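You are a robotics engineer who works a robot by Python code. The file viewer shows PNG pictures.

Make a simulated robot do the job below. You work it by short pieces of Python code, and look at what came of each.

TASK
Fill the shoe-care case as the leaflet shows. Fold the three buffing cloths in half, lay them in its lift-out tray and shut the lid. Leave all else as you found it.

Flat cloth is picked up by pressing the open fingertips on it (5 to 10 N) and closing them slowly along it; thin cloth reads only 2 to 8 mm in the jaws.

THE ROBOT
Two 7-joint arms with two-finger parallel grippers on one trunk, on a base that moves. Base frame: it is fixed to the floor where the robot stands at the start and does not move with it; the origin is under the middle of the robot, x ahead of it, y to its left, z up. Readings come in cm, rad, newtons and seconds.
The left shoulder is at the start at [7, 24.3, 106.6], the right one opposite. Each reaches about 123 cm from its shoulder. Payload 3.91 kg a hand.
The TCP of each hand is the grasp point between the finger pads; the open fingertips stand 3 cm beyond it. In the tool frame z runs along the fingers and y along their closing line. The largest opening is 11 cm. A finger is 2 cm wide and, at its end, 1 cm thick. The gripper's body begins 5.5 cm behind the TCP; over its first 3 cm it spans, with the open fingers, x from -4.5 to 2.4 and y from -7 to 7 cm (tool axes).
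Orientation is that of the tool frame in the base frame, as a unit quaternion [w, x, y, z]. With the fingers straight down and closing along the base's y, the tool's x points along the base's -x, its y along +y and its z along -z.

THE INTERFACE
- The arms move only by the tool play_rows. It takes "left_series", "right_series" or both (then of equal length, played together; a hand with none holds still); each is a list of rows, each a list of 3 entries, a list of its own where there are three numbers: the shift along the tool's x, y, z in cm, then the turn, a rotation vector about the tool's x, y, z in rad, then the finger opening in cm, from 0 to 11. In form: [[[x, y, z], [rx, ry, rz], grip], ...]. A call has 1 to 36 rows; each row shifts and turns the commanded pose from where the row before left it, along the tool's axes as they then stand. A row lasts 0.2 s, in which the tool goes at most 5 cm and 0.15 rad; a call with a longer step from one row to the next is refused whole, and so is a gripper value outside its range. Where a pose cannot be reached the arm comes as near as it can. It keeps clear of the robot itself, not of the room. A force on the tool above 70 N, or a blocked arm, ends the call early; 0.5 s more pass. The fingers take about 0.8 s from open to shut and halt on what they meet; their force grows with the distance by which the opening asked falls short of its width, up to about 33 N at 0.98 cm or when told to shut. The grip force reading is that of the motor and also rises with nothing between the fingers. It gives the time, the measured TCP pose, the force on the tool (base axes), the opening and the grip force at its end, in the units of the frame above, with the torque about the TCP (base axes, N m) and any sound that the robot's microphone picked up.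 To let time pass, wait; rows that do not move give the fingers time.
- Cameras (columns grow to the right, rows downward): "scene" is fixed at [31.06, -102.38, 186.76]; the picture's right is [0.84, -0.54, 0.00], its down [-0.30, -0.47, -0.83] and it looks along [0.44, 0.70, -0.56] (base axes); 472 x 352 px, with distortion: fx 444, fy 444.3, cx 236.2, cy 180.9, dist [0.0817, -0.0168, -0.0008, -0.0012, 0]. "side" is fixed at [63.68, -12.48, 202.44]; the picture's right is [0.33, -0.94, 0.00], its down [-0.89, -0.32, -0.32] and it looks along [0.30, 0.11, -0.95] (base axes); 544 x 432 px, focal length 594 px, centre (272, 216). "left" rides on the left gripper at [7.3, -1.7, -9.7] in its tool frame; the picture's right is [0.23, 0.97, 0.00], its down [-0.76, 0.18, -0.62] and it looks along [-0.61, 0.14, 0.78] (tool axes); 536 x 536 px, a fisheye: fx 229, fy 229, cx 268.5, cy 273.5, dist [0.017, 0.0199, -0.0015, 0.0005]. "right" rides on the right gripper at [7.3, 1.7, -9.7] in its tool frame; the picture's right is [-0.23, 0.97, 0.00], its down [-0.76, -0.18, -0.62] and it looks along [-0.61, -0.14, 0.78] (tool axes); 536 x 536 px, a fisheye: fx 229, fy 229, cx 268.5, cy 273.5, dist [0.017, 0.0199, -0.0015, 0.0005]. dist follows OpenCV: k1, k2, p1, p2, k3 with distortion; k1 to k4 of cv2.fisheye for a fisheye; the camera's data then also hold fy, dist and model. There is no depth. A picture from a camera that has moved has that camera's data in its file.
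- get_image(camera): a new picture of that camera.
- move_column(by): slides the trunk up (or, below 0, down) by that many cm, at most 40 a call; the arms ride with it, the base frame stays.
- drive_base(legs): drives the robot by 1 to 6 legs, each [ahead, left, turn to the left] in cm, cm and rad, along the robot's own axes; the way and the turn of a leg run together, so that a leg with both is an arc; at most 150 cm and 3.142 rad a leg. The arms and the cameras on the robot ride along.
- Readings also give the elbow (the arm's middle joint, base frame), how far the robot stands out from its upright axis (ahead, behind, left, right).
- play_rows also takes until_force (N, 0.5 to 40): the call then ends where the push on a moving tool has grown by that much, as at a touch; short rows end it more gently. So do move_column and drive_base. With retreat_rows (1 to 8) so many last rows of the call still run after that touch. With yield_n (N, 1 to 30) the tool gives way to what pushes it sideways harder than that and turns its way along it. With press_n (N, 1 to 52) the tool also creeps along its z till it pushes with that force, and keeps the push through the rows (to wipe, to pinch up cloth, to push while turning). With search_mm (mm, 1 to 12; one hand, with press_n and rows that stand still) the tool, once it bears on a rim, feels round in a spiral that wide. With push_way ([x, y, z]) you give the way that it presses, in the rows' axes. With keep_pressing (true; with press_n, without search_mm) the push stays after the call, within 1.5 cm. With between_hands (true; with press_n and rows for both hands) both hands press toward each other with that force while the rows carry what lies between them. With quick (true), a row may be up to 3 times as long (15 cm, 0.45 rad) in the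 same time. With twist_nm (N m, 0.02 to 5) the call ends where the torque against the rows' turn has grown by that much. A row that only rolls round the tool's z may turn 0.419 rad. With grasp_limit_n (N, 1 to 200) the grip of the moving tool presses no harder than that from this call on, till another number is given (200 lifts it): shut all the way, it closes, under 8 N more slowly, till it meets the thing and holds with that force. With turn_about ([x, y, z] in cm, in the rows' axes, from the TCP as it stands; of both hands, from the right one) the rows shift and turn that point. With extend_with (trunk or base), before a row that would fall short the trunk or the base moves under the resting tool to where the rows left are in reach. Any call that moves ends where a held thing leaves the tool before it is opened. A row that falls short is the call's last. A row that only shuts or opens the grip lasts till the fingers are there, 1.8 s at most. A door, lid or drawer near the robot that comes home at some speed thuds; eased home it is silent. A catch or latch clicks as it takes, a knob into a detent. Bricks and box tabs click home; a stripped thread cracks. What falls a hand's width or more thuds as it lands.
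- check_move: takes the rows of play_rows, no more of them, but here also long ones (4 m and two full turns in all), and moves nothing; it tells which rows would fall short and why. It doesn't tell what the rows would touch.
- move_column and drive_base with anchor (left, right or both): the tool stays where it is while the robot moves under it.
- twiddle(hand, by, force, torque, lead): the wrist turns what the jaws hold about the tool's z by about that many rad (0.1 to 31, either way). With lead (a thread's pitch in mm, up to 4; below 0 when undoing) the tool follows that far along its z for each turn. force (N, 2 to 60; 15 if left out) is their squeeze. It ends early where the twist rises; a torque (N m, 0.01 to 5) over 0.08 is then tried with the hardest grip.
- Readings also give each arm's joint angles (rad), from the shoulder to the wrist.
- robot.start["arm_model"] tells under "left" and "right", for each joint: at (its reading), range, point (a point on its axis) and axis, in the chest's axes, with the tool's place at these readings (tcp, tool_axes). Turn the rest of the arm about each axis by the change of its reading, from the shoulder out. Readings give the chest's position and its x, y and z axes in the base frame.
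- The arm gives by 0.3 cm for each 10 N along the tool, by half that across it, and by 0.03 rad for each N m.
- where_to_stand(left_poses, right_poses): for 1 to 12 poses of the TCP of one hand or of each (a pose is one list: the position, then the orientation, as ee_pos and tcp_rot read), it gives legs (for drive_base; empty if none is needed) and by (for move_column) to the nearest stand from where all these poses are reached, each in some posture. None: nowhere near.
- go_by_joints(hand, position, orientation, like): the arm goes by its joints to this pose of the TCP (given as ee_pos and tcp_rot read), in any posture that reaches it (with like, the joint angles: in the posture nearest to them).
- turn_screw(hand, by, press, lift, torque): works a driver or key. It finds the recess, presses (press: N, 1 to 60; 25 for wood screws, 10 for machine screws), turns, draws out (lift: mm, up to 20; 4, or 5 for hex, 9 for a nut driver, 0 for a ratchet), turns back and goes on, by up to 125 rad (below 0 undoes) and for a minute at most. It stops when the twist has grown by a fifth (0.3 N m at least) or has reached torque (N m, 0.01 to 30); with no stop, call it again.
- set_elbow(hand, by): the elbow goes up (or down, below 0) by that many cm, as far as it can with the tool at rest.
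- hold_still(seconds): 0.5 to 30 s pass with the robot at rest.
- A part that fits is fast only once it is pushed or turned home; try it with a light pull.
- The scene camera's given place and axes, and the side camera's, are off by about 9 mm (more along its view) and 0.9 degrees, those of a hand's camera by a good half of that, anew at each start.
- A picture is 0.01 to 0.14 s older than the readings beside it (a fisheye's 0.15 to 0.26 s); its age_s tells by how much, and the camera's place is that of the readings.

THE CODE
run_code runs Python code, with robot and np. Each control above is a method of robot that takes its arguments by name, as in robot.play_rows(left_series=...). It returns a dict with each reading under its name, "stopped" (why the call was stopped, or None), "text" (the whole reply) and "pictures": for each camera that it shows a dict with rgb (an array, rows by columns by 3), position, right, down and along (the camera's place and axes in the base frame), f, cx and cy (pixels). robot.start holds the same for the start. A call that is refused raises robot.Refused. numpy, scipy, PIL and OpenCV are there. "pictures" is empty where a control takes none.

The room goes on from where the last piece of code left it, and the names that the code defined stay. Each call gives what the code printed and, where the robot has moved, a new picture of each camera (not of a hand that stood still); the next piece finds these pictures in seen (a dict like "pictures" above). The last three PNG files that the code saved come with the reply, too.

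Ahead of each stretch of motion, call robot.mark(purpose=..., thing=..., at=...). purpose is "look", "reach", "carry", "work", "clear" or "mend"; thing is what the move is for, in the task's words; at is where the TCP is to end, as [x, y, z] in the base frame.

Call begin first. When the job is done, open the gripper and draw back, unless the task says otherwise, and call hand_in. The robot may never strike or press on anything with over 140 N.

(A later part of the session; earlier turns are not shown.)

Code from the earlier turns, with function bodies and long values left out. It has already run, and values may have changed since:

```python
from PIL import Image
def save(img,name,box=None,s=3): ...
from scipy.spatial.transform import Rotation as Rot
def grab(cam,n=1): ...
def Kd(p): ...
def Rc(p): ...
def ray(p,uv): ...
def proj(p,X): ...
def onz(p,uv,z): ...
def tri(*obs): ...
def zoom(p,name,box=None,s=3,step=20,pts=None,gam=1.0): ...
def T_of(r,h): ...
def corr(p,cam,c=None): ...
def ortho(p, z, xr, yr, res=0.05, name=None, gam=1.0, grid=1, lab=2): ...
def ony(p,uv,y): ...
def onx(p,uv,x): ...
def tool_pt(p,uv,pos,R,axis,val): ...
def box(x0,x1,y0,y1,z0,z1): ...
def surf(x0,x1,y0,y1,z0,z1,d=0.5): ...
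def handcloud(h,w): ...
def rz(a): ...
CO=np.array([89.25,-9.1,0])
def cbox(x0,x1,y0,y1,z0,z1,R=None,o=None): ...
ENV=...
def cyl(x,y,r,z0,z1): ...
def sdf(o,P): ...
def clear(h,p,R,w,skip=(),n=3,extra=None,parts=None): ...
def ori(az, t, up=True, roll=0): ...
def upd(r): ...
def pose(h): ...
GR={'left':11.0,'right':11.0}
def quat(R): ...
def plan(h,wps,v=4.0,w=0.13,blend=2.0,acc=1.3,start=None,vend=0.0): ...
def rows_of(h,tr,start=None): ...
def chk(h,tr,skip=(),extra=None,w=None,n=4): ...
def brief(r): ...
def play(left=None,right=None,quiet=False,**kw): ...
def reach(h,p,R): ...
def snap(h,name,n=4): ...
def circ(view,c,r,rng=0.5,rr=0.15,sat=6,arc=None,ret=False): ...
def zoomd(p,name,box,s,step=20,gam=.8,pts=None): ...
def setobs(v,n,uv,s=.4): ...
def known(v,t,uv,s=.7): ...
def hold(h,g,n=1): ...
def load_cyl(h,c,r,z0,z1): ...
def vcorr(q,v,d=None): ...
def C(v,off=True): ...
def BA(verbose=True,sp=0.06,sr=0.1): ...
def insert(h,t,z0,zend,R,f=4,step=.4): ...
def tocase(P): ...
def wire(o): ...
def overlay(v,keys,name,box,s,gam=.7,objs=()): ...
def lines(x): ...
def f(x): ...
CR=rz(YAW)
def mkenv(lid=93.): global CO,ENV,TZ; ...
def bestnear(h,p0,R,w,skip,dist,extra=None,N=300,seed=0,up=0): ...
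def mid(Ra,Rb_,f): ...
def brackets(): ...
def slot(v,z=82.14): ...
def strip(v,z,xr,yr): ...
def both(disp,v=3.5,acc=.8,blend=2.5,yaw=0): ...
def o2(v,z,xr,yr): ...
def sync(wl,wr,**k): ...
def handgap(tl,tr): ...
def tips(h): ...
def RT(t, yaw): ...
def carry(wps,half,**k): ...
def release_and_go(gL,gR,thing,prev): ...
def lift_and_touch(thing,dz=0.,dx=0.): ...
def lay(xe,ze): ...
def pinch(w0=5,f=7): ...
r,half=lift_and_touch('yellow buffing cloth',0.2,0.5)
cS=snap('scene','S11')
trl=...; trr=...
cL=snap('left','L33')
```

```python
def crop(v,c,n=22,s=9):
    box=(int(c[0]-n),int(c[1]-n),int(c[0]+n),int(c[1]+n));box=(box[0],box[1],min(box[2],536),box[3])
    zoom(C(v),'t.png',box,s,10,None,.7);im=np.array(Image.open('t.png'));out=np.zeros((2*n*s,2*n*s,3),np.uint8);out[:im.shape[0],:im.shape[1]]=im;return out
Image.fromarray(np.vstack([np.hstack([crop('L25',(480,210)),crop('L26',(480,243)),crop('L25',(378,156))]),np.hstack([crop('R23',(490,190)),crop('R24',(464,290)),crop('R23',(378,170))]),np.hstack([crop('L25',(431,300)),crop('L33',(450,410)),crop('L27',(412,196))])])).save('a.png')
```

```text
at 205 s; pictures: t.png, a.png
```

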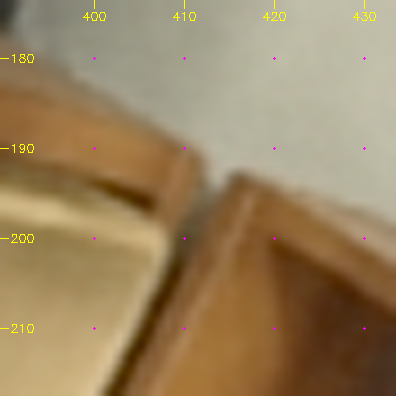

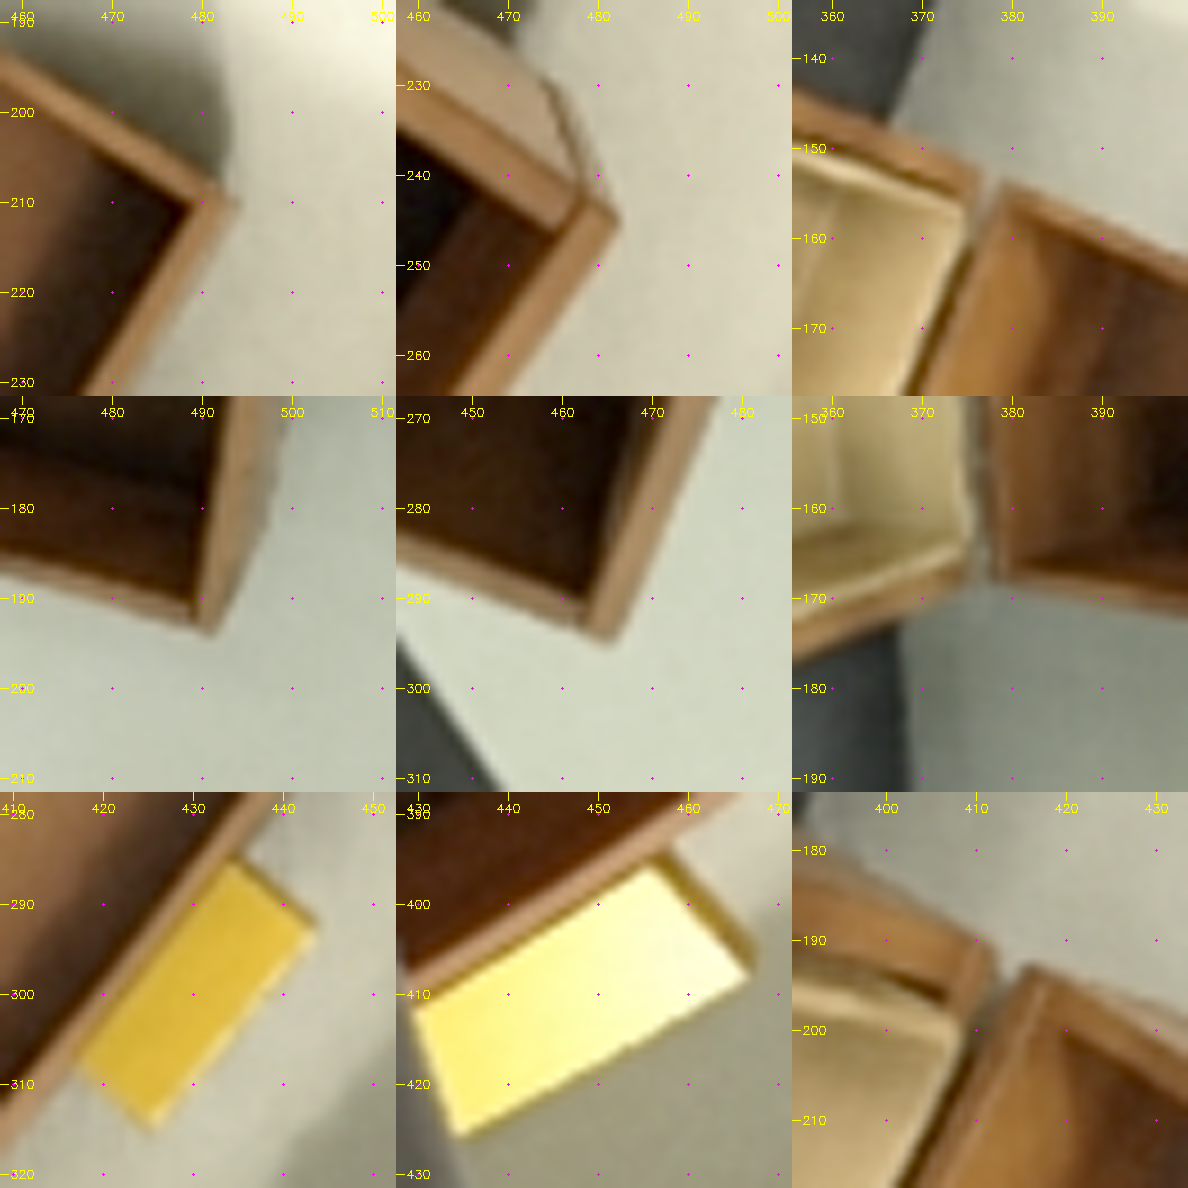

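```python
T_=lambda *a:tri(*[(C(v),u) for v,u in a])
print('lid TL',T_(('L25',(483.8,210.3)),('L26',(482.7,245))),'TR',T_(('R23',(491,194.5)),('R24',(465.5,295.5))))
print('lid low L',T_(('L25',(379,153.3)),('L27',(415.5,192.5)),('R7',(302,140))),'case BL',T_(('L25',(377,152.3)),('L27',(412.5,190.5)),('R7',(302,144.8))))
for n,a,b in[('tipR',(425.3,315.3),(434.5,426)),('tipL',(443.8,293),(466.8,407.8)),('baseR',(416.5,307.3),(429.3,412)),('baseL',(434,285.3),(455.8,395.5))]:
    X=T_(('L25',a),('L33',b));print(n,X,tocase(X[0]))
print(tocase([107.2,-9.6,88.73]))
```

```text
lid TL (array([109.71,  21.43, 107.02]), [[-0.4, 0.2], [0.7, -0.4]]) TR (array([108.6 ,  -9.59, 106.92]), [[0.7, -0.1], [-1.2, 0.1]])
lid low L (array([108.02,  21.57,  88.85]), [[0.4, 0.1], [0.4, -0.4], [-0.1, 1.7]]) case BL (array([108.  ,  21.58,  88.45]), [[0.4, 0.2], [0.0, -0.5], [-0.1, 1.1]])
tipR (array([108.69,   3.63, 108.99]), [[0.0, -0.0], [-0.0, 0.0]]) [ 19.58  13.37 108.99]
tipL (array([108.92,   8.48, 108.98]), [[0.0, -0.0], [-0.0, 0.0]]) [ 19.68  18.23 108.98]
baseR (array([109.22,   3.54, 107.14]), [[1.8, -0.4], [-2.6, 0.2]]) [ 20.11  13.3  107.14]
baseL (array([108.8 ,   8.43, 107.08]), [[0.4, -0.1], [-0.5, 0.1]]) [ 19.56  18.17 107.08]
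[18.45  0.11 88.73]
at 205 s; pictures: none, as the robot has not moved
```

```python
Hh=CO+CR@[18.45,0,88.73]
def setlid(a):
    RL=CR@Rot.from_rotvec([0,np.radians(a),0]).as_matrix();W=31.3;Dp=18.2;o=.22
    for k,b in dict(lidR=(-Dp-o,-o,0,.62,.05,6.9),lidL=(-Dp-o,-o,W-.62,W,.05,6.9),lidB=(-.85,-o,0,W,.05,6.9),lidT=(-Dp-o,-Dp+.4,0,W,.05,6.9),lidP=(-Dp-o,-o,0,W,6.2,6.9),tab=(-Dp-o-2,-Dp-o,13.25,18.2,-.45,.05)).items(): ENV[k]=cbox(*b,RL,Hh)
setlid(95)
overlay('L33',['tab','lidT'],'c.png',(400,360,510,460),7)
ENV['cloth']=cbox(2,16,2,29,86,90.3)
Rl_=ori(-1.55,67,False);G=CO+CR@[19.9,15.73,108.4];pG=G-2.4*Rl_[:,2];print(G,pG,clear('left',pG,Rl_,7,n=5))
pl_,Rl0=pose('left');pr_,Rr0=pose('right');pre=pG-4.5*Rl_[:,2]+[0,0,-.8]
trl=plan('left',[(pl_-4.5*Rl0[:,2],Rl0,1.8),((89,13.5,100),mid(Rl0,Rl_,.35),3.5),((94,8,106.5),mid(Rl0,Rl_,.9),6.5),(pre,Rl_,7.2)],blend=2.5,acc=1.,start=(pl_,Rl0,1.8))
trr=plan('right',[(pr_-4.5*Rr0[:,2],Rr0,1.8),((84,-10,98),Rr0,4),((68,-34,99),RT(15,-1.6),8)],blend=2.5,acc=1.,start=(pr_,Rr0,1.8))
N=max(len(trl),len(trr));pad=lambda t:t+t[-1:]*(N-len(t))
print(len(trl),len(trr),chk('left',trl,('cloth','tray')),chk('left',trl[3:],n=2),chk('right',trr,('cloth','tray')),handgap(pad(trl),pad(trr)))
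def arc(p0,R0,G0,a0,a1,n,t1=None):
    ax=CR[:,1];out=[]
    s=np.linspace(0,1,n+1)[1:];s=.5*s+.5*(1-np.cos(np.pi*s))/2
    for f in s:
        Rm=Rot.from_rotvec(-ax*np.radians((a0-a1)*f)).as_matrix();g=Hh+Rm@(G0-Hh)
        Q=Rot.from_rotvec(-ax*np.radians((t1 or 0)*f)).as_matrix()@R0
        out.append((g-Q@(R0.T@(G0-p0)),Q,0))
    return out
A=arc(pG,Rl_,G,95,0,10,3)
txt=robot.check_move(left_series=rows_of('left',pad(trl)[::2]+[trl[-1],(pG,Rl_,7)]+A))['text'];print(txt)
setlid(0);print(clear('left',A[-1][0],A[-1][1],5,('tab',),4));setlid(95)
assert 'every row' in txt and handgap(pad(trl),pad(trr))>2
robot.mark(purpose='clear',thing='yellow buffing cloth',at=(pl_-4*Rl0[:,2]).tolist())
play(left=hold('left',1.8,2),right=hold('right',1.8,2),quiet=True)
robot.mark(purpose='reach',thing='lid',at=pG.tolist())
r=play(left=trl+trl[-1:]*2,right=trr)
cL=snap('left','L34');zoom(snap('scene','S12'),'b.png',(180,170,290,270),9,10,gam=.8)
overlay('L34',['tab'],'a.png',(130,0,420,330),3.5)
```

```text
[109.07   5.98 108.4 ] [106.87   6.04 109.34] [(0.17, 'lidT', 'finger'), (1.02, 'tab', 'finger'), (1.79, 'shelf', 'wrist'), (3.92, 'leaflet', 'wrist'), (5.96, 'lidP', 'finger')]
19 15 [(1.44, 'tF', 'finger', 0), (2.0, 'cF', 'finger', 0), (2.62, 'shelf', 'body', 18), (3.38, 'tab', 'finger', 18)] [(2.62, 'shelf', 'body', 15), (3.38, 'tab', 'finger', 15)] [(1.48, 'tF', 'finger', 0), (2.04, 'cF', 'finger', 0), (3.04, 'tR', 'finger', 0), (3.64, 'cR', 'finger', 0)] 5.56
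every row is in reach
[(0.39, 'lidT', 'finger'), (0.54, 'cF', 'finger'), (1.07, 'tF', 'finger'), (1.97, 'tray', 'finger')]
t 210.9 stop None
 l [102.83, 6.14, 110.19] q[0.55, 0.012, 0.835, -0.005] F[1.2, 0.4, 0.6] w7.03 gf0.1 el[56.9, 43.7, 98.5] j[1.37, 0.43, -1.04, 1.53, 0.42, -1.27, 0.92]
 r [68.01, -34.06, 99.01] q[0.094, 0.71, 0.692, 0.089] F[-0.4, 0.0, -0.3] w8.05 gf0.0 el[32.0, -72.3, 107.7] j[1.58, 1.16, -1.34, 2.13, -1.67, 1.63, -0.59] 
  left_mean force: [1.4, 0.34, 0.89] | right_mean force: [-0.41, -0.17, -0.55] | left joints allow a turn about the tool's z of: [4.887, -2.967] | right joints allow a turn about the tool's z of: [3.491, -2.269]
at 211 s; pictures: scene, right, left, side, c.png, b.png, a.png
```

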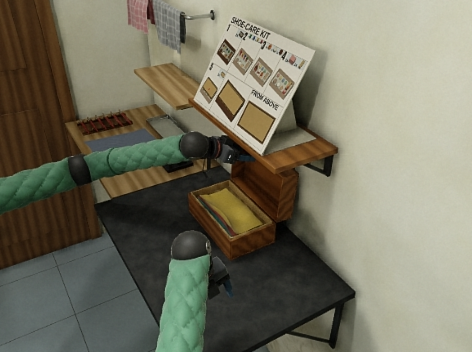

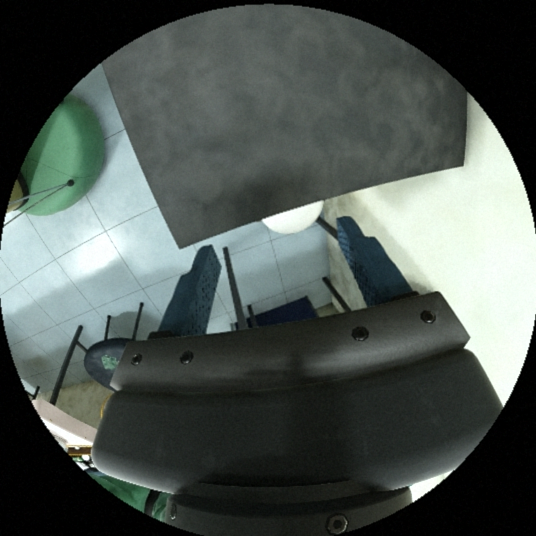

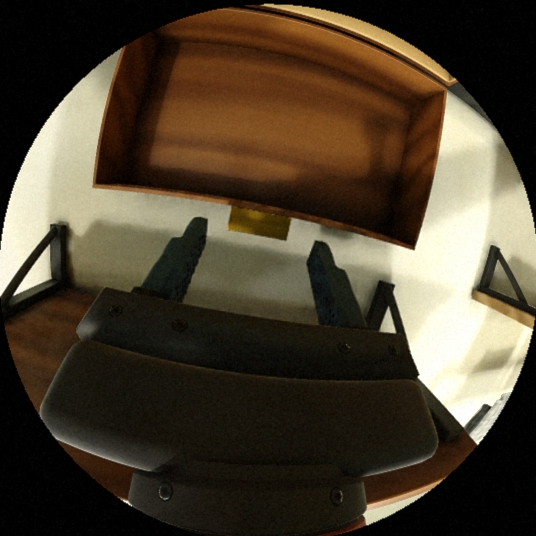

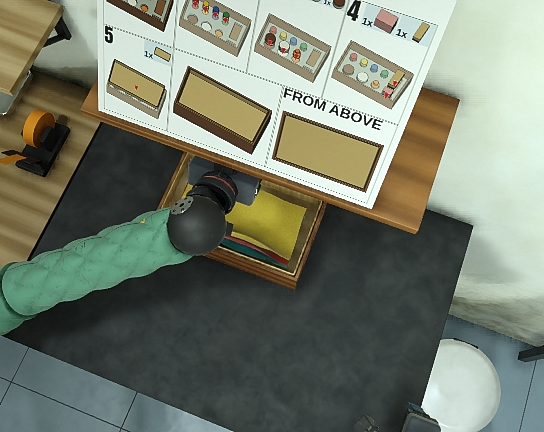

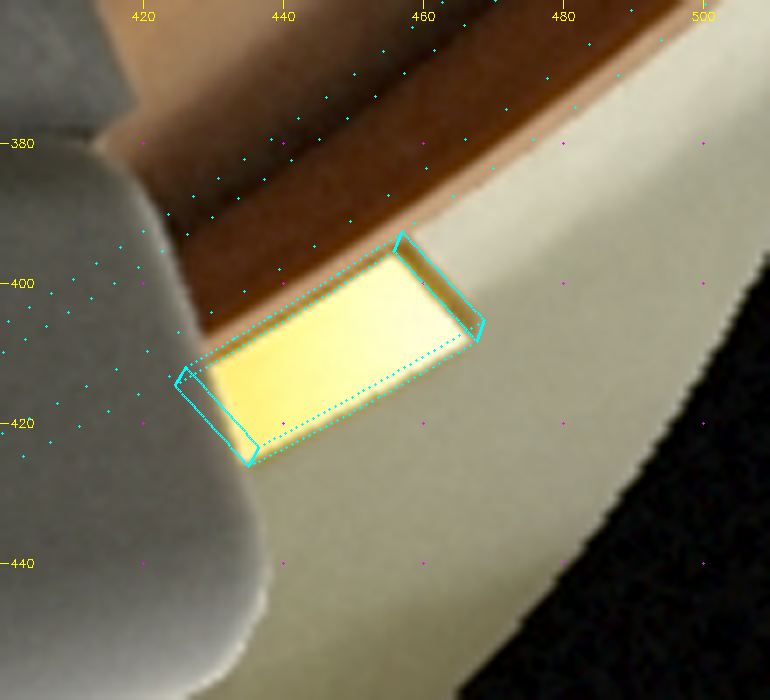

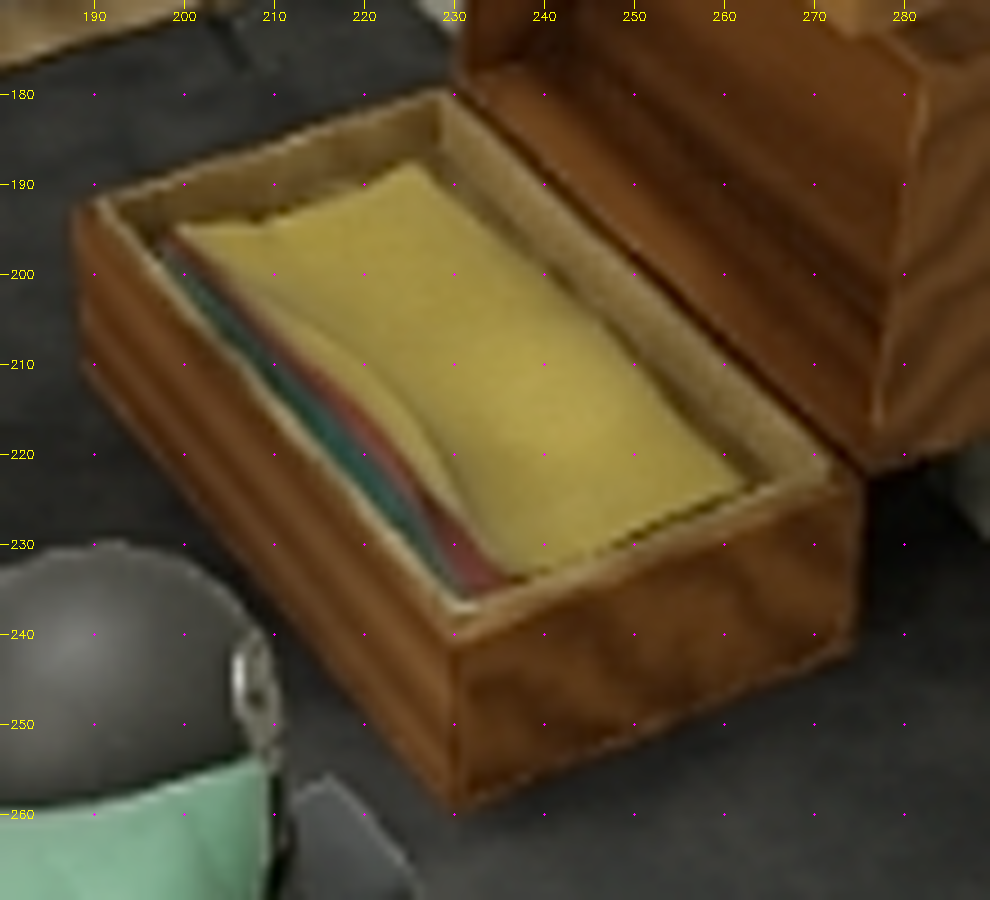

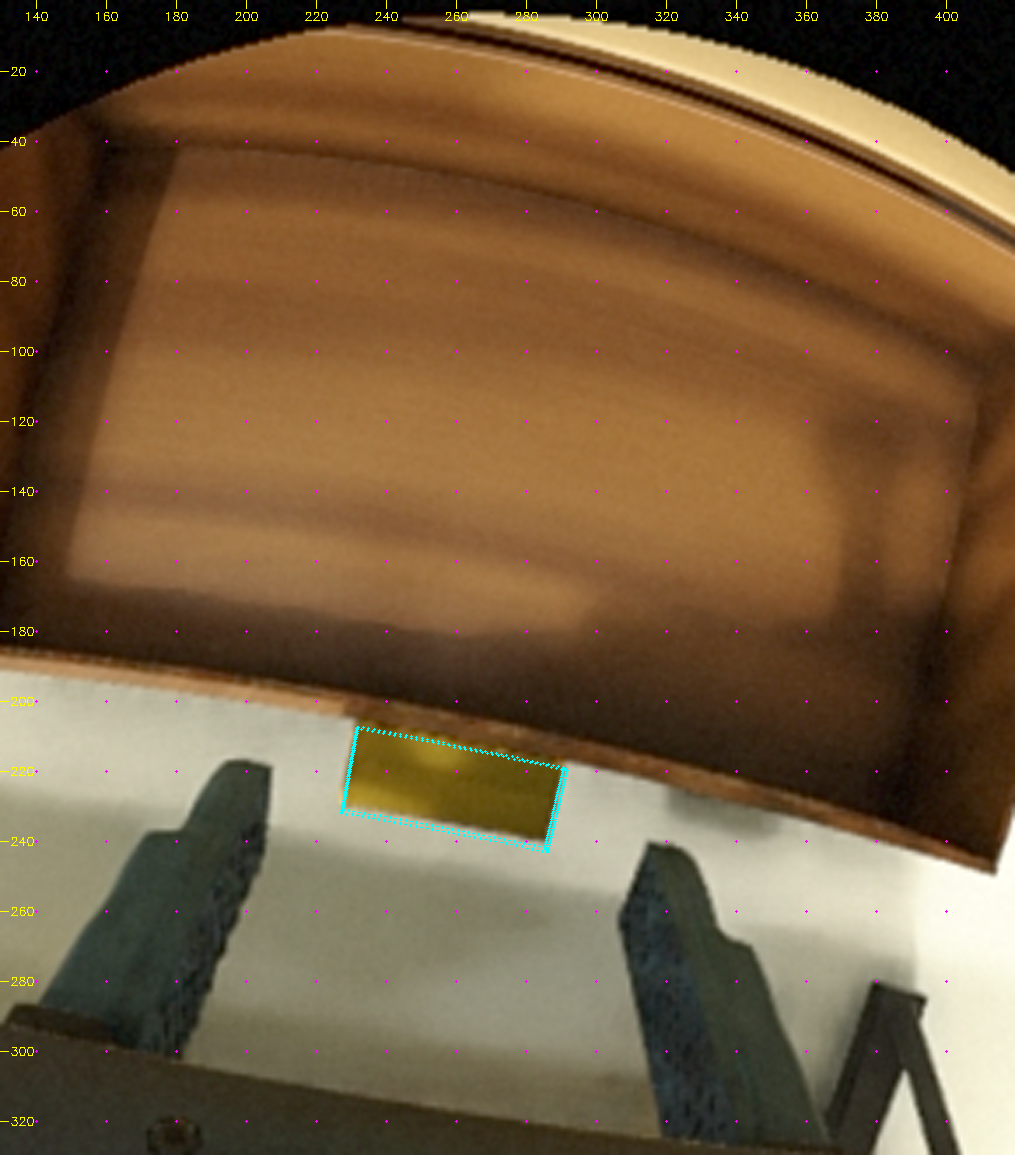

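```python
import inspect
print(pose('left'))
print(G,pG,Hh,CR,CO)
```

```text
(array([102.83,   6.14, 110.19]), array([[-0.39,  0.03,  0.92],
       [ 0.01,  1.  , -0.02],
       [-0.92,  0.  , -0.39]]))
[109.07   5.98 108.4 ] [106.87   6.04 109.34] [107.19  -9.71  88.73] [[ 1.    0.03  0.  ]
 [-0.03  1.   -0.  ]
 [-0.    0.    1.  ]] [88.75 -9.2   0.  ]
at 211 s; pictures: none, as the robot has not moved
```

```python
p=snap('left','L35')
zoom(p,'a.png',None,2,40,gam=.8)
s=snap('scene','S35'); zoom(s,'b.png',None,2,40)
s=snap('side','D35'); zoom(s,'c.png',None,2,40)
print(GR, ENV.keys())
```

```text
{'left': 7.2, 'right': 8.0} dict_keys(['table', 'wall', 'shelf', 'leaflet', 'brR', 'brL', 'cF', 'cB', 'cR', 'cL', 'ledR', 'ledL', 'insert', 'tray', 'lidR', 'lidL', 'lidB', 'lidT', 'lidP', 'brRs', 'brRt', 'brLs', 'brLt', 'tF', 'tB', 'tR', 'tL', 'tab', 'cloth'])
at 211 s; pictures: a.png, b.png, c.png
```

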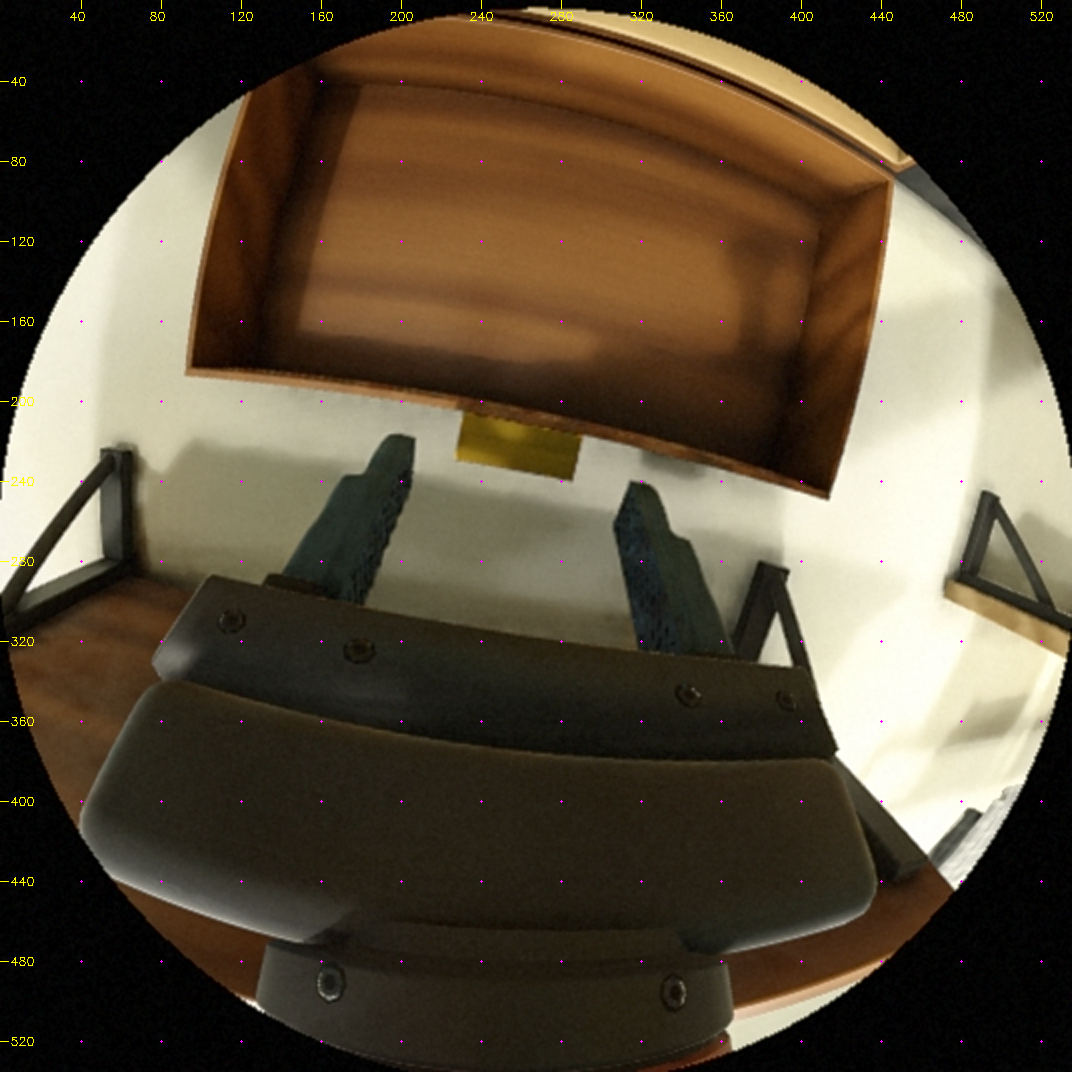

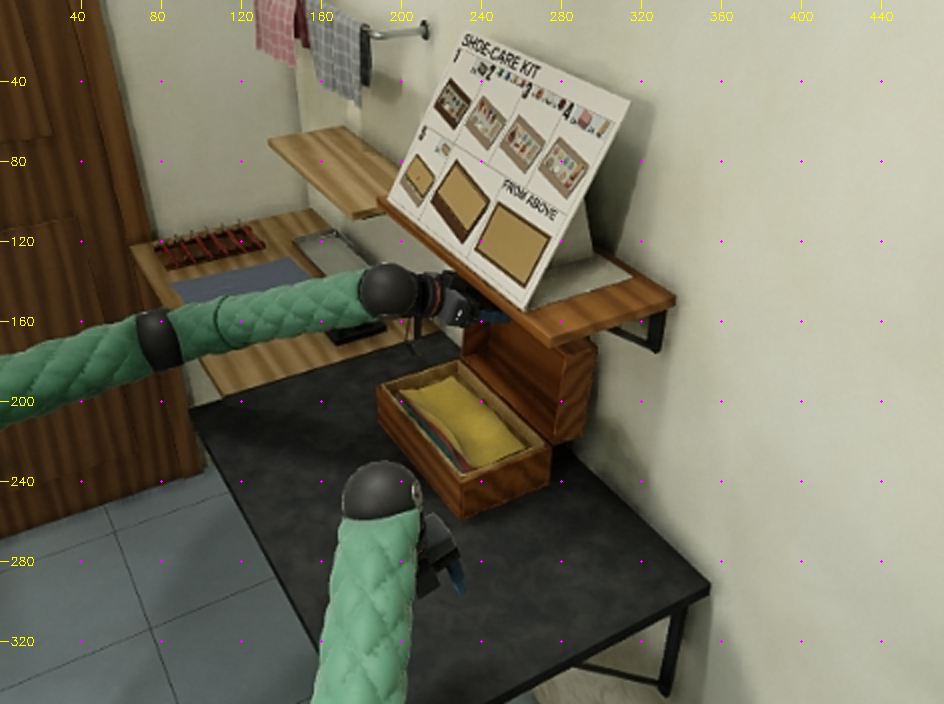

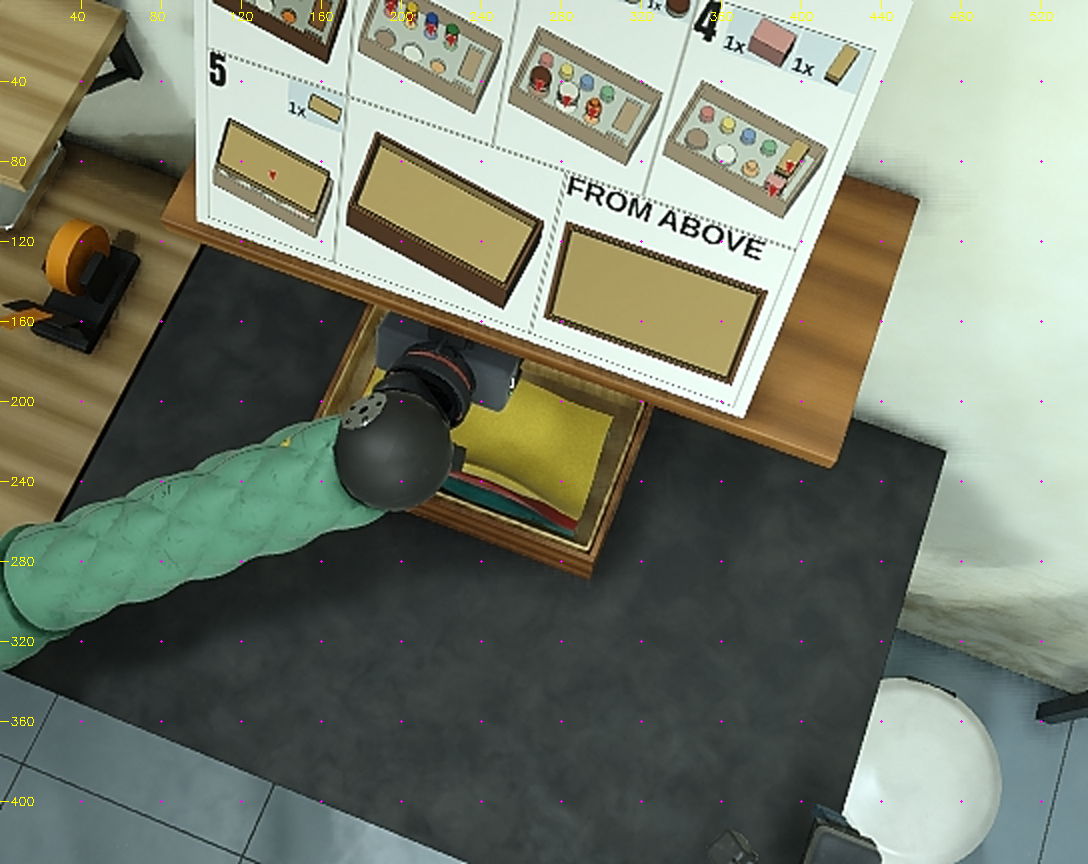

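```python
setlid(95)
tr=plan('left',[(pG,Rl_,6.6)],v=1.5)
print(len(tr),chk('left',tr,skip=('tab',)))
print(clear('left',pG,Rl_,5.0,skip=('tab',),n=5))
A=arc(pG,Rl_,G,95,0,24,3)
for i,(p,R,g) in enumerate(A):
    s=np.linspace(0,1,25)[1:];s=.5*s+.5*(1-np.cos(np.pi*s))/2
    a=95-95*s[i];setlid(a)
    print(i,round(a,1),p.round(2),clear('left',p,R,5.0,skip=('tab',),n=3))
setlid(95)
print(ENV['cloth'])
```

```text
4 [(0.17, 'lidT', 'finger', 3), (1.79, 'shelf', 'wrist', 3), (2.87, 'shelf', 'body', 0), (3.92, 'leaflet', 'wrist', 3)]
[(0.17, 'lidT', 'finger'), (1.79, 'shelf', 'wrist'), (3.92, 'leaflet', 'wrist'), (5.96, 'lidP', 'finger'), (6.01, 'wall', 'finger')]
0 92.8 [106.12   6.06 109.38] [(0.18, 'lidT', 'finger'), (2.35, 'shelf', 'wrist'), (4.44, 'leaflet', 'wrist')]
1 90.2 [105.22   6.08 109.38] [(0.21, 'lidT', 'finger'), (2.94, 'shelf', 'wrist'), (5.05, 'leaflet', 'wrist')]
2 87.3 [104.2    6.11 109.34] [(0.25, 'lidT', 'finger'), (3.4, 'shelf', 'wrist'), (5.41, 'leaflet', 'body')]
3 83.9 [103.05   6.14 109.24] [(0.31, 'lidT', 'finger'), (3.73, 'shelf', 'body'), (5.53, 'leaflet', 'body')]
4 80.2 [101.79   6.18 109.04] [(0.37, 'lidT', 'finger'), (3.95, 'shelf', 'body'), (5.73, 'lidP', 'finger')]
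5 76.2 [100.43   6.21 108.73] [(0.45, 'lidT', 'finger'), (4.57, 'shelf', 'body'), (5.67, 'lidP', 'finger')]
6 71.9 [ 99.01   6.25 108.3 ] [(0.53, 'lidT', 'finger'), (5.54, 'shelf', 'body'), (5.62, 'lidP', 'finger')]
7 67.3 [ 97.54   6.29 107.72] [(0.58, 'lidT', 'finger'), (5.57, 'lidP', 'finger'), (6.65, 'shelf', 'body')]
8 62.5 [ 96.07   6.33 107.  ] [(0.6, 'lidT', 'finger'), (5.52, 'lidP', 'finger'), (7.89, 'shelf', 'body')]
9 57.6 [ 94.61   6.37 106.13] [(0.64, 'lidT', 'finger'), (5.49, 'lidP', 'finger'), (9.26, 'shelf', 'body')]
10 52.6 [ 93.2    6.41 105.11] [(0.69, 'lidT', 'finger'), (5.46, 'lidP', 'finger'), (10.77, 'shelf', 'body')]
11 47.5 [ 91.88   6.45 103.97] [(0.74, 'lidT', 'finger'), (5.44, 'lidP', 'finger'), (11.57, 'lidL', 'finger')]
12 42.4 [ 90.66   6.48 102.71] [(0.75, 'lidT', 'finger'), (5.43, 'lidP', 'finger'), (10.38, 'cloth', 'finger')]
13 37.4 [ 89.56   6.51 101.36] [(0.74, 'lidT', 'finger'), (5.43, 'lidP', 'finger'), (9.04, 'cloth', 'finger')]
14 32.5 [88.61  6.54 99.95] [(0.74, 'lidT', 'finger'), (5.45, 'lidP', 'finger'), (7.64, 'cloth', 'finger')]
15 27.7 [87.81  6.56 98.52] [(0.75, 'lidT', 'finger'), (5.47, 'lidP', 'finger'), (6.28, 'cloth', 'finger')]
16 23.1 [87.15  6.58 97.08] [(0.72, 'lidT', 'finger'), (5.04, 'cloth', 'finger'), (5.5, 'lidP', 'finger')]
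17 18.8 [86.63  6.59 95.68] [(0.67, 'lidT', 'finger'), (3.99, 'cloth', 'finger'), (4.66, 'tF', 'finger')]
18 14.8 [86.25  6.6  94.35] [(0.6, 'lidT', 'finger'), (3.22, 'cloth', 'finger'), (3.47, 'tF', 'finger')]
19 11.1 [85.98  6.61 93.1 ] [(0.55, 'lidT', 'finger'), (2.43, 'cF', 'finger'), (2.48, 'tF', 'finger')]
20 7.7 [85.8   6.62 91.95] [(0.5, 'lidT', 'finger'), (1.49, 'cF', 'finger'), (1.83, 'tF', 'finger')]
21 4.8 [85.7   6.62 90.93] [(0.46, 'lidT', 'finger'), (1.02, 'cF', 'finger'), (1.57, 'tF', 'finger')]
22 2.2 [85.66  6.62 90.03] [(0.42, 'lidT', 'finger'), (0.73, 'cF', 'finger'), (1.29, 'tF', 'finger')]
23 0.0 [85.66  6.62 89.28] [(0.39, 'lidT', 'finger'), (0.54, 'cF', 'finger'), (1.07, 'tF', 'finger')]
('b', array([98.17,  6.05, 88.15]), array([[ 1.  ,  0.03,  0.  ],
       [-0.03,  1.  , -0.  ],
       [-0.  ,  0.  ,  1.  ]]), array([ 7.  , 13.5 ,  2.15]))
at 211 s; pictures: none, as the robot has not moved
```

```python
robot.mark(purpose='reach',thing='lid',at=[float(x) for x in pG])
tr=plan('left',[(pG,Rl_,6.4)],v=1.5)
r=play(left=tr,until_force=3)
if not r['stopped']:
    r=play(left=hold('left',0,1)+hold('left',0,2),grasp_limit_n=12)
p=snap('left','L36');zoom(p,'a.png',(160,130,380,330),4,20,gam=.7)
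print(r['text'])
```

```text
t 213.0 stop None
 l [106.85, 6.07, 109.42] q[0.55, 0.009, 0.835, -0.008] F[1.2, 0.4, 1.0] w6.44 gf0.1 el[57.7, 41.7, 98.9] j[1.38, 0.39, -1.05, 1.42, 0.42, -1.19, 0.89]
 r [68.02, -34.07, 99.02] q[0.094, 0.71, 0.692, 0.089] F[-0.5, -0.1, -0.6] w8.05 gf0.1 el[32.0, -72.3, 107.7] j[1.58, 1.16, -1.34, 2.13, -1.67, 1.63, -0.59] 
  left joints allow a turn about the tool's z of: [4.887, -2.967]
t 215.0 stop None
 l [106.84, 6.01, 109.4] q[0.551, 0.01, 0.834, -0.008] F[1.9, -2.7, 3.0] w4.98 gf9.6 el[57.7, 41.7, 98.8] j[1.38, 0.39, -1.05, 1.42, 0.41, -1.19, 0.89]
 r [68.0, -34.09, 99.01] q[0.094, 0.71, 0.692, 0.089] F[-0.5, -0.1, -0.4] w8.05 gf0.1 el[32.0, -72.3, 107.7] j[1.58, 1.16, -1.34, 2.13, -1.67, 1.63, -0.59] 
  left_mean force: [1.56, -0.59, 1.44] | right_mean force: [-0.44, -0.15, -0.51] | left joints allow a turn about the tool's z of: [4.887, -2.967]
t: 215.0
left_ee_pos: [106.84, 6.01, 109.4]
left_tcp_rot: [0.551, 0.01, 0.834, -0.008]
left_force: [1.9, -2.7, 3.0]
left_mean force: [1.56, -0.59, 1.44]
left_ft_torque: [-0.05, 0.15, -0.05]
left_width: 4.98
left_grasp_force: 9.6
left_joint angles: [1.382, 0.387, -1.047, 1.417, 0.414, -1.189, 0.894]
left_elbow: [57.7, 41.7, 98.8]
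right_ee_pos: [68.0, -34.09, 99.01]
right_tcp_rot: [0.094, 0.71, 0.692, 0.089]
right_force: [-0.5, -0.1, -0.4]
right_mean force: [-0.44, -0.15, -0.51]
right_ft_torque: [0.04, -0.07, 0.01]
right_width: 8.05
right_grasp_force: 0.1
right_joint angles: [1.581, 1.157, -1.34, 2.131, -1.669, 1.63, -0.588]
right_elbow: [32.0, -72.3, 107.7]
left joints allow a turn about the tool's z of: [4.887, -2.967]
trunk travel left (down, up): [-51.1, 42.9]
robot x, y, heading: [-0.09, 0.08, -0.0]
stands out: [110.0, 27.0, 51.0, 81.0]
chest position: [1.05, -0.31, 106.5]
chest axes: [[1.0, 0.0001, -0.0099], [0.0, 1.0, 0.0029], [0.0099, -0.0029, 0.9999]]
at 215 s; pictures: scene, left, side, a.png
```

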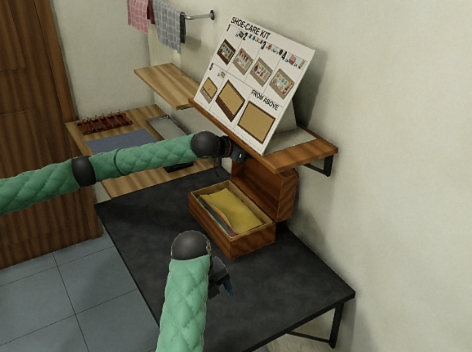

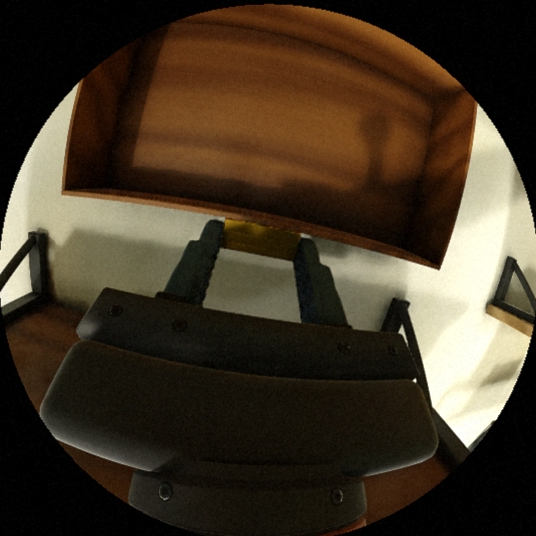

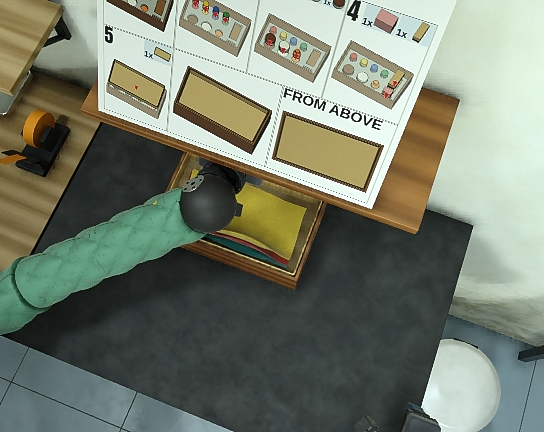

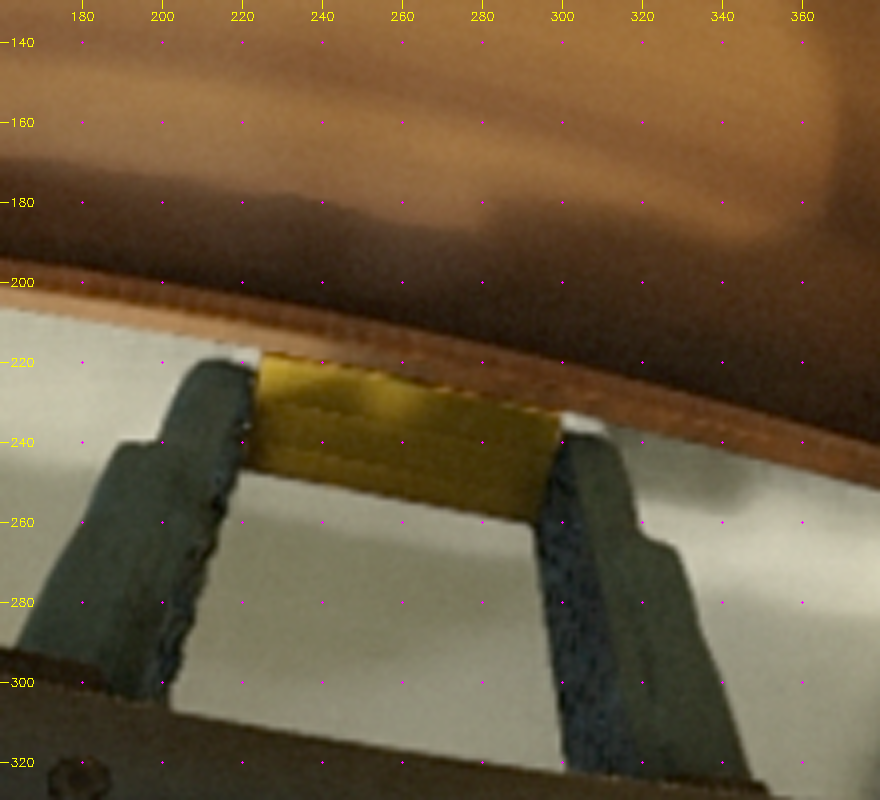

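```python
p0,R0=pose('left');G0=p0+2.4*R0[:,2];print(G0)
def arc2(p0,R0,G0,da,n,t1,e0=True,e1=True):
    ax=CR[:,1];out=[]
    w=np.ones(n)
    if e0: w[:3]=[.35,.65,.9]
    if e1: w[-3:]=[.9,.65,.35]
    s=np.cumsum(w)/w.sum()
    for f in s:
        Rm=Rot.from_rotvec(-ax*np.radians(da*f)).as_matrix();g=Hh+Rm@(G0-Hh)
        Q=Rot.from_rotvec(-ax*np.radians(t1*f)).as_matrix()@R0
        out.append((g-Q@(R0.T@(G0-p0)),Q,0))
    return out
A=arc2(p0,R0,G0,50,14,1.5)
robot.mark(purpose='work',thing='lid',at=[85.7,6.6,89.3])
r=play(left=A+[A[-1]],until_force=14)
p=snap('left','L37');zoom(p,'a.png',(160,130,380,330),4,20,gam=.7)
print(r.get('sound'),A[-1][0])
```

```text
[109.05   5.95 108.46]
t 222.9 stop None
 l [91.13, 6.43, 103.34] q[0.563, 0.012, 0.826, -0.009] F[-0.2, -1.8, 2.7] w4.98 gf10.3 el[52.9, 49.6, 92.8] j[1.24, 0.55, -1.07, 1.87, 0.3, -1.38, 1.07]
 r [68.0, -34.07, 99.03] q[0.094, 0.71, 0.692, 0.089] F[-0.3, -0.1, -0.6] w8.05 gf0.0 el[32.1, -72.3, 107.6] j[1.58, 1.16, -1.34, 2.13, -1.67, 1.63, -0.59] 
  left joints allow a turn about the tool's z of: [5.236, -2.967]
None [ 91.2    6.44 103.38]
at 223 s; pictures: scene, left, side, a.png
```

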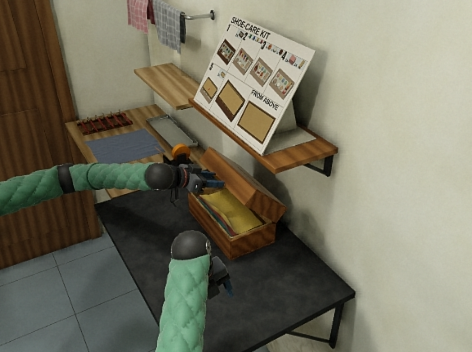

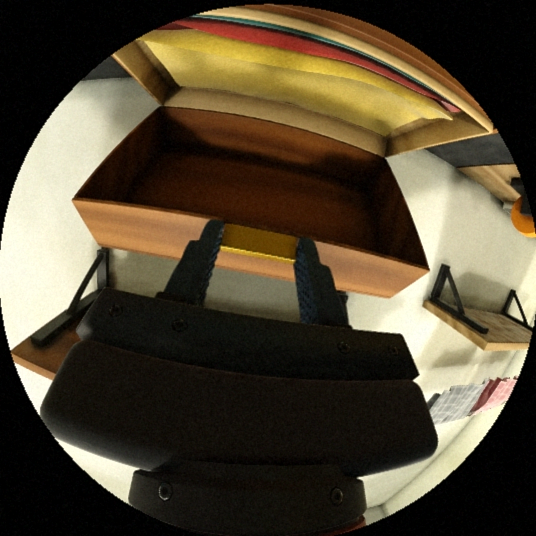

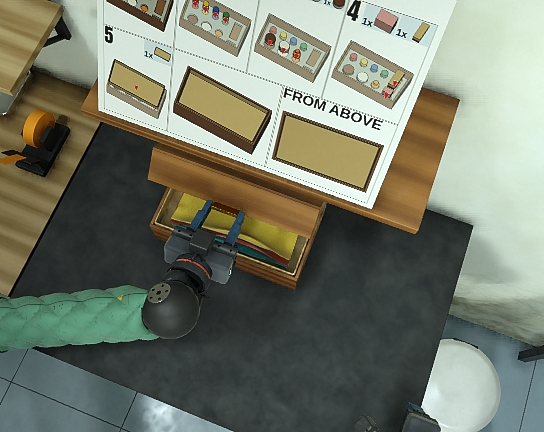

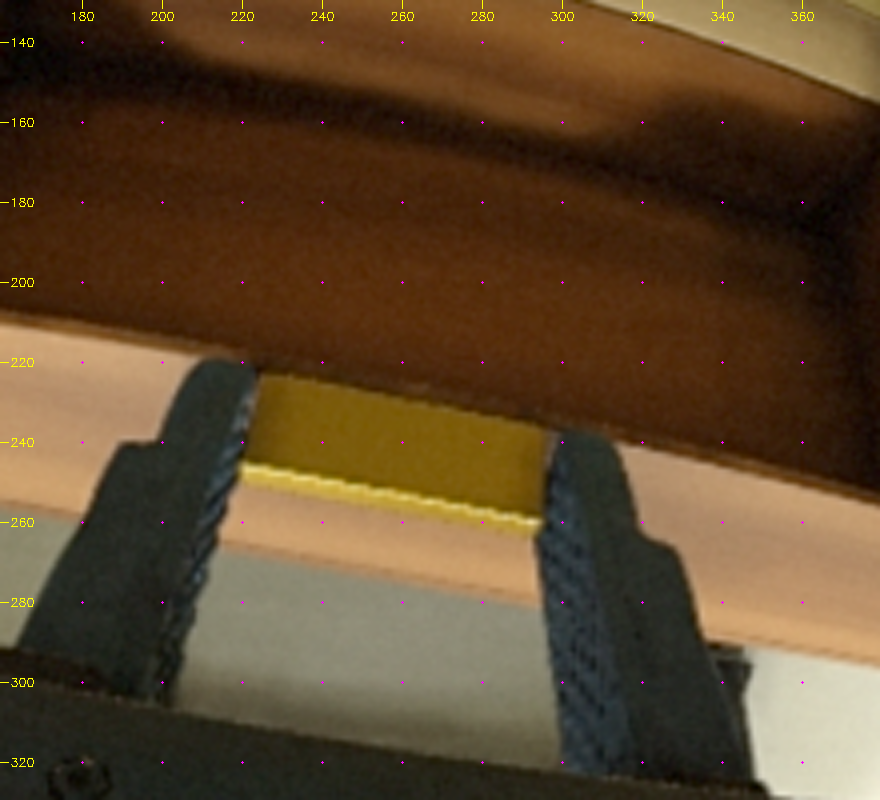

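```python
zoom(p,'a.png',(100,0,520,180),3,0,gam=.8)
s=snap('side','D37'); zoom(s,'b.png',(130,130,350,310),5,0)
p0,R0=pose('left');G0=p0+2.4*R0[:,2]
d=CR.T@(G0-Hh);print(d,np.hypot(d[0],d[2]),np.degrees(np.arctan2(d[2],-d[0])))
A=arc2(p0,R0,G0,47,16,1.0)
for i in (8,11,13,14,15):
    g=A[i][0]+2.4*A[i][1][:,2];d=CR.T@(g-Hh);a=np.degrees(np.arctan2(d[2],-d[0]))+.55;setlid(max(a,0))
    print(i,round(a,1),A[i][0].round(2),clear('left',A[i][0],A[i][1],5.0,skip=('tab',),n=5))
```

```text
[-14.27  15.68  13.73] 19.80219675366557 43.90709817971437
8 17.6 [86.45  6.56 95.38] [(0.71, 'lidT', 'finger'), (3.82, 'cloth', 'finger'), (4.38, 'tF', 'finger'), (4.58, 'cF', 'finger'), (5.47, 'lidP', 'finger')]
11 7.3 [85.72  6.58 91.92] [(0.56, 'lidT', 'finger'), (1.5, 'cF', 'finger'), (1.88, 'tF', 'finger'), (2.67, 'cloth', 'finger'), (3.9, 'tray', 'finger')]
13 0.9 [85.58  6.58 89.68] [(0.47, 'lidT', 'finger'), (0.67, 'cF', 'finger'), (1.22, 'tF', 'finger'), (2.24, 'tray', 'finger'), (2.43, 'cloth', 'finger')]
14 -1.4 [85.59  6.58 88.91] [(0.42, 'cF', 'finger'), (0.45, 'lidT', 'finger'), (1.12, 'tF', 'finger'), (1.89, 'tray', 'finger'), (2.42, 'cloth', 'finger')]
15 -2.5 [85.61  6.58 88.5 ] [(0.4, 'cF', 'finger'), (0.59, 'lidT', 'finger'), (1.1, 'tF', 'finger'), (1.73, 'tray', 'finger'), (2.4, 'cloth', 'finger')]
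at 223 s; pictures: a.png, b.png
```

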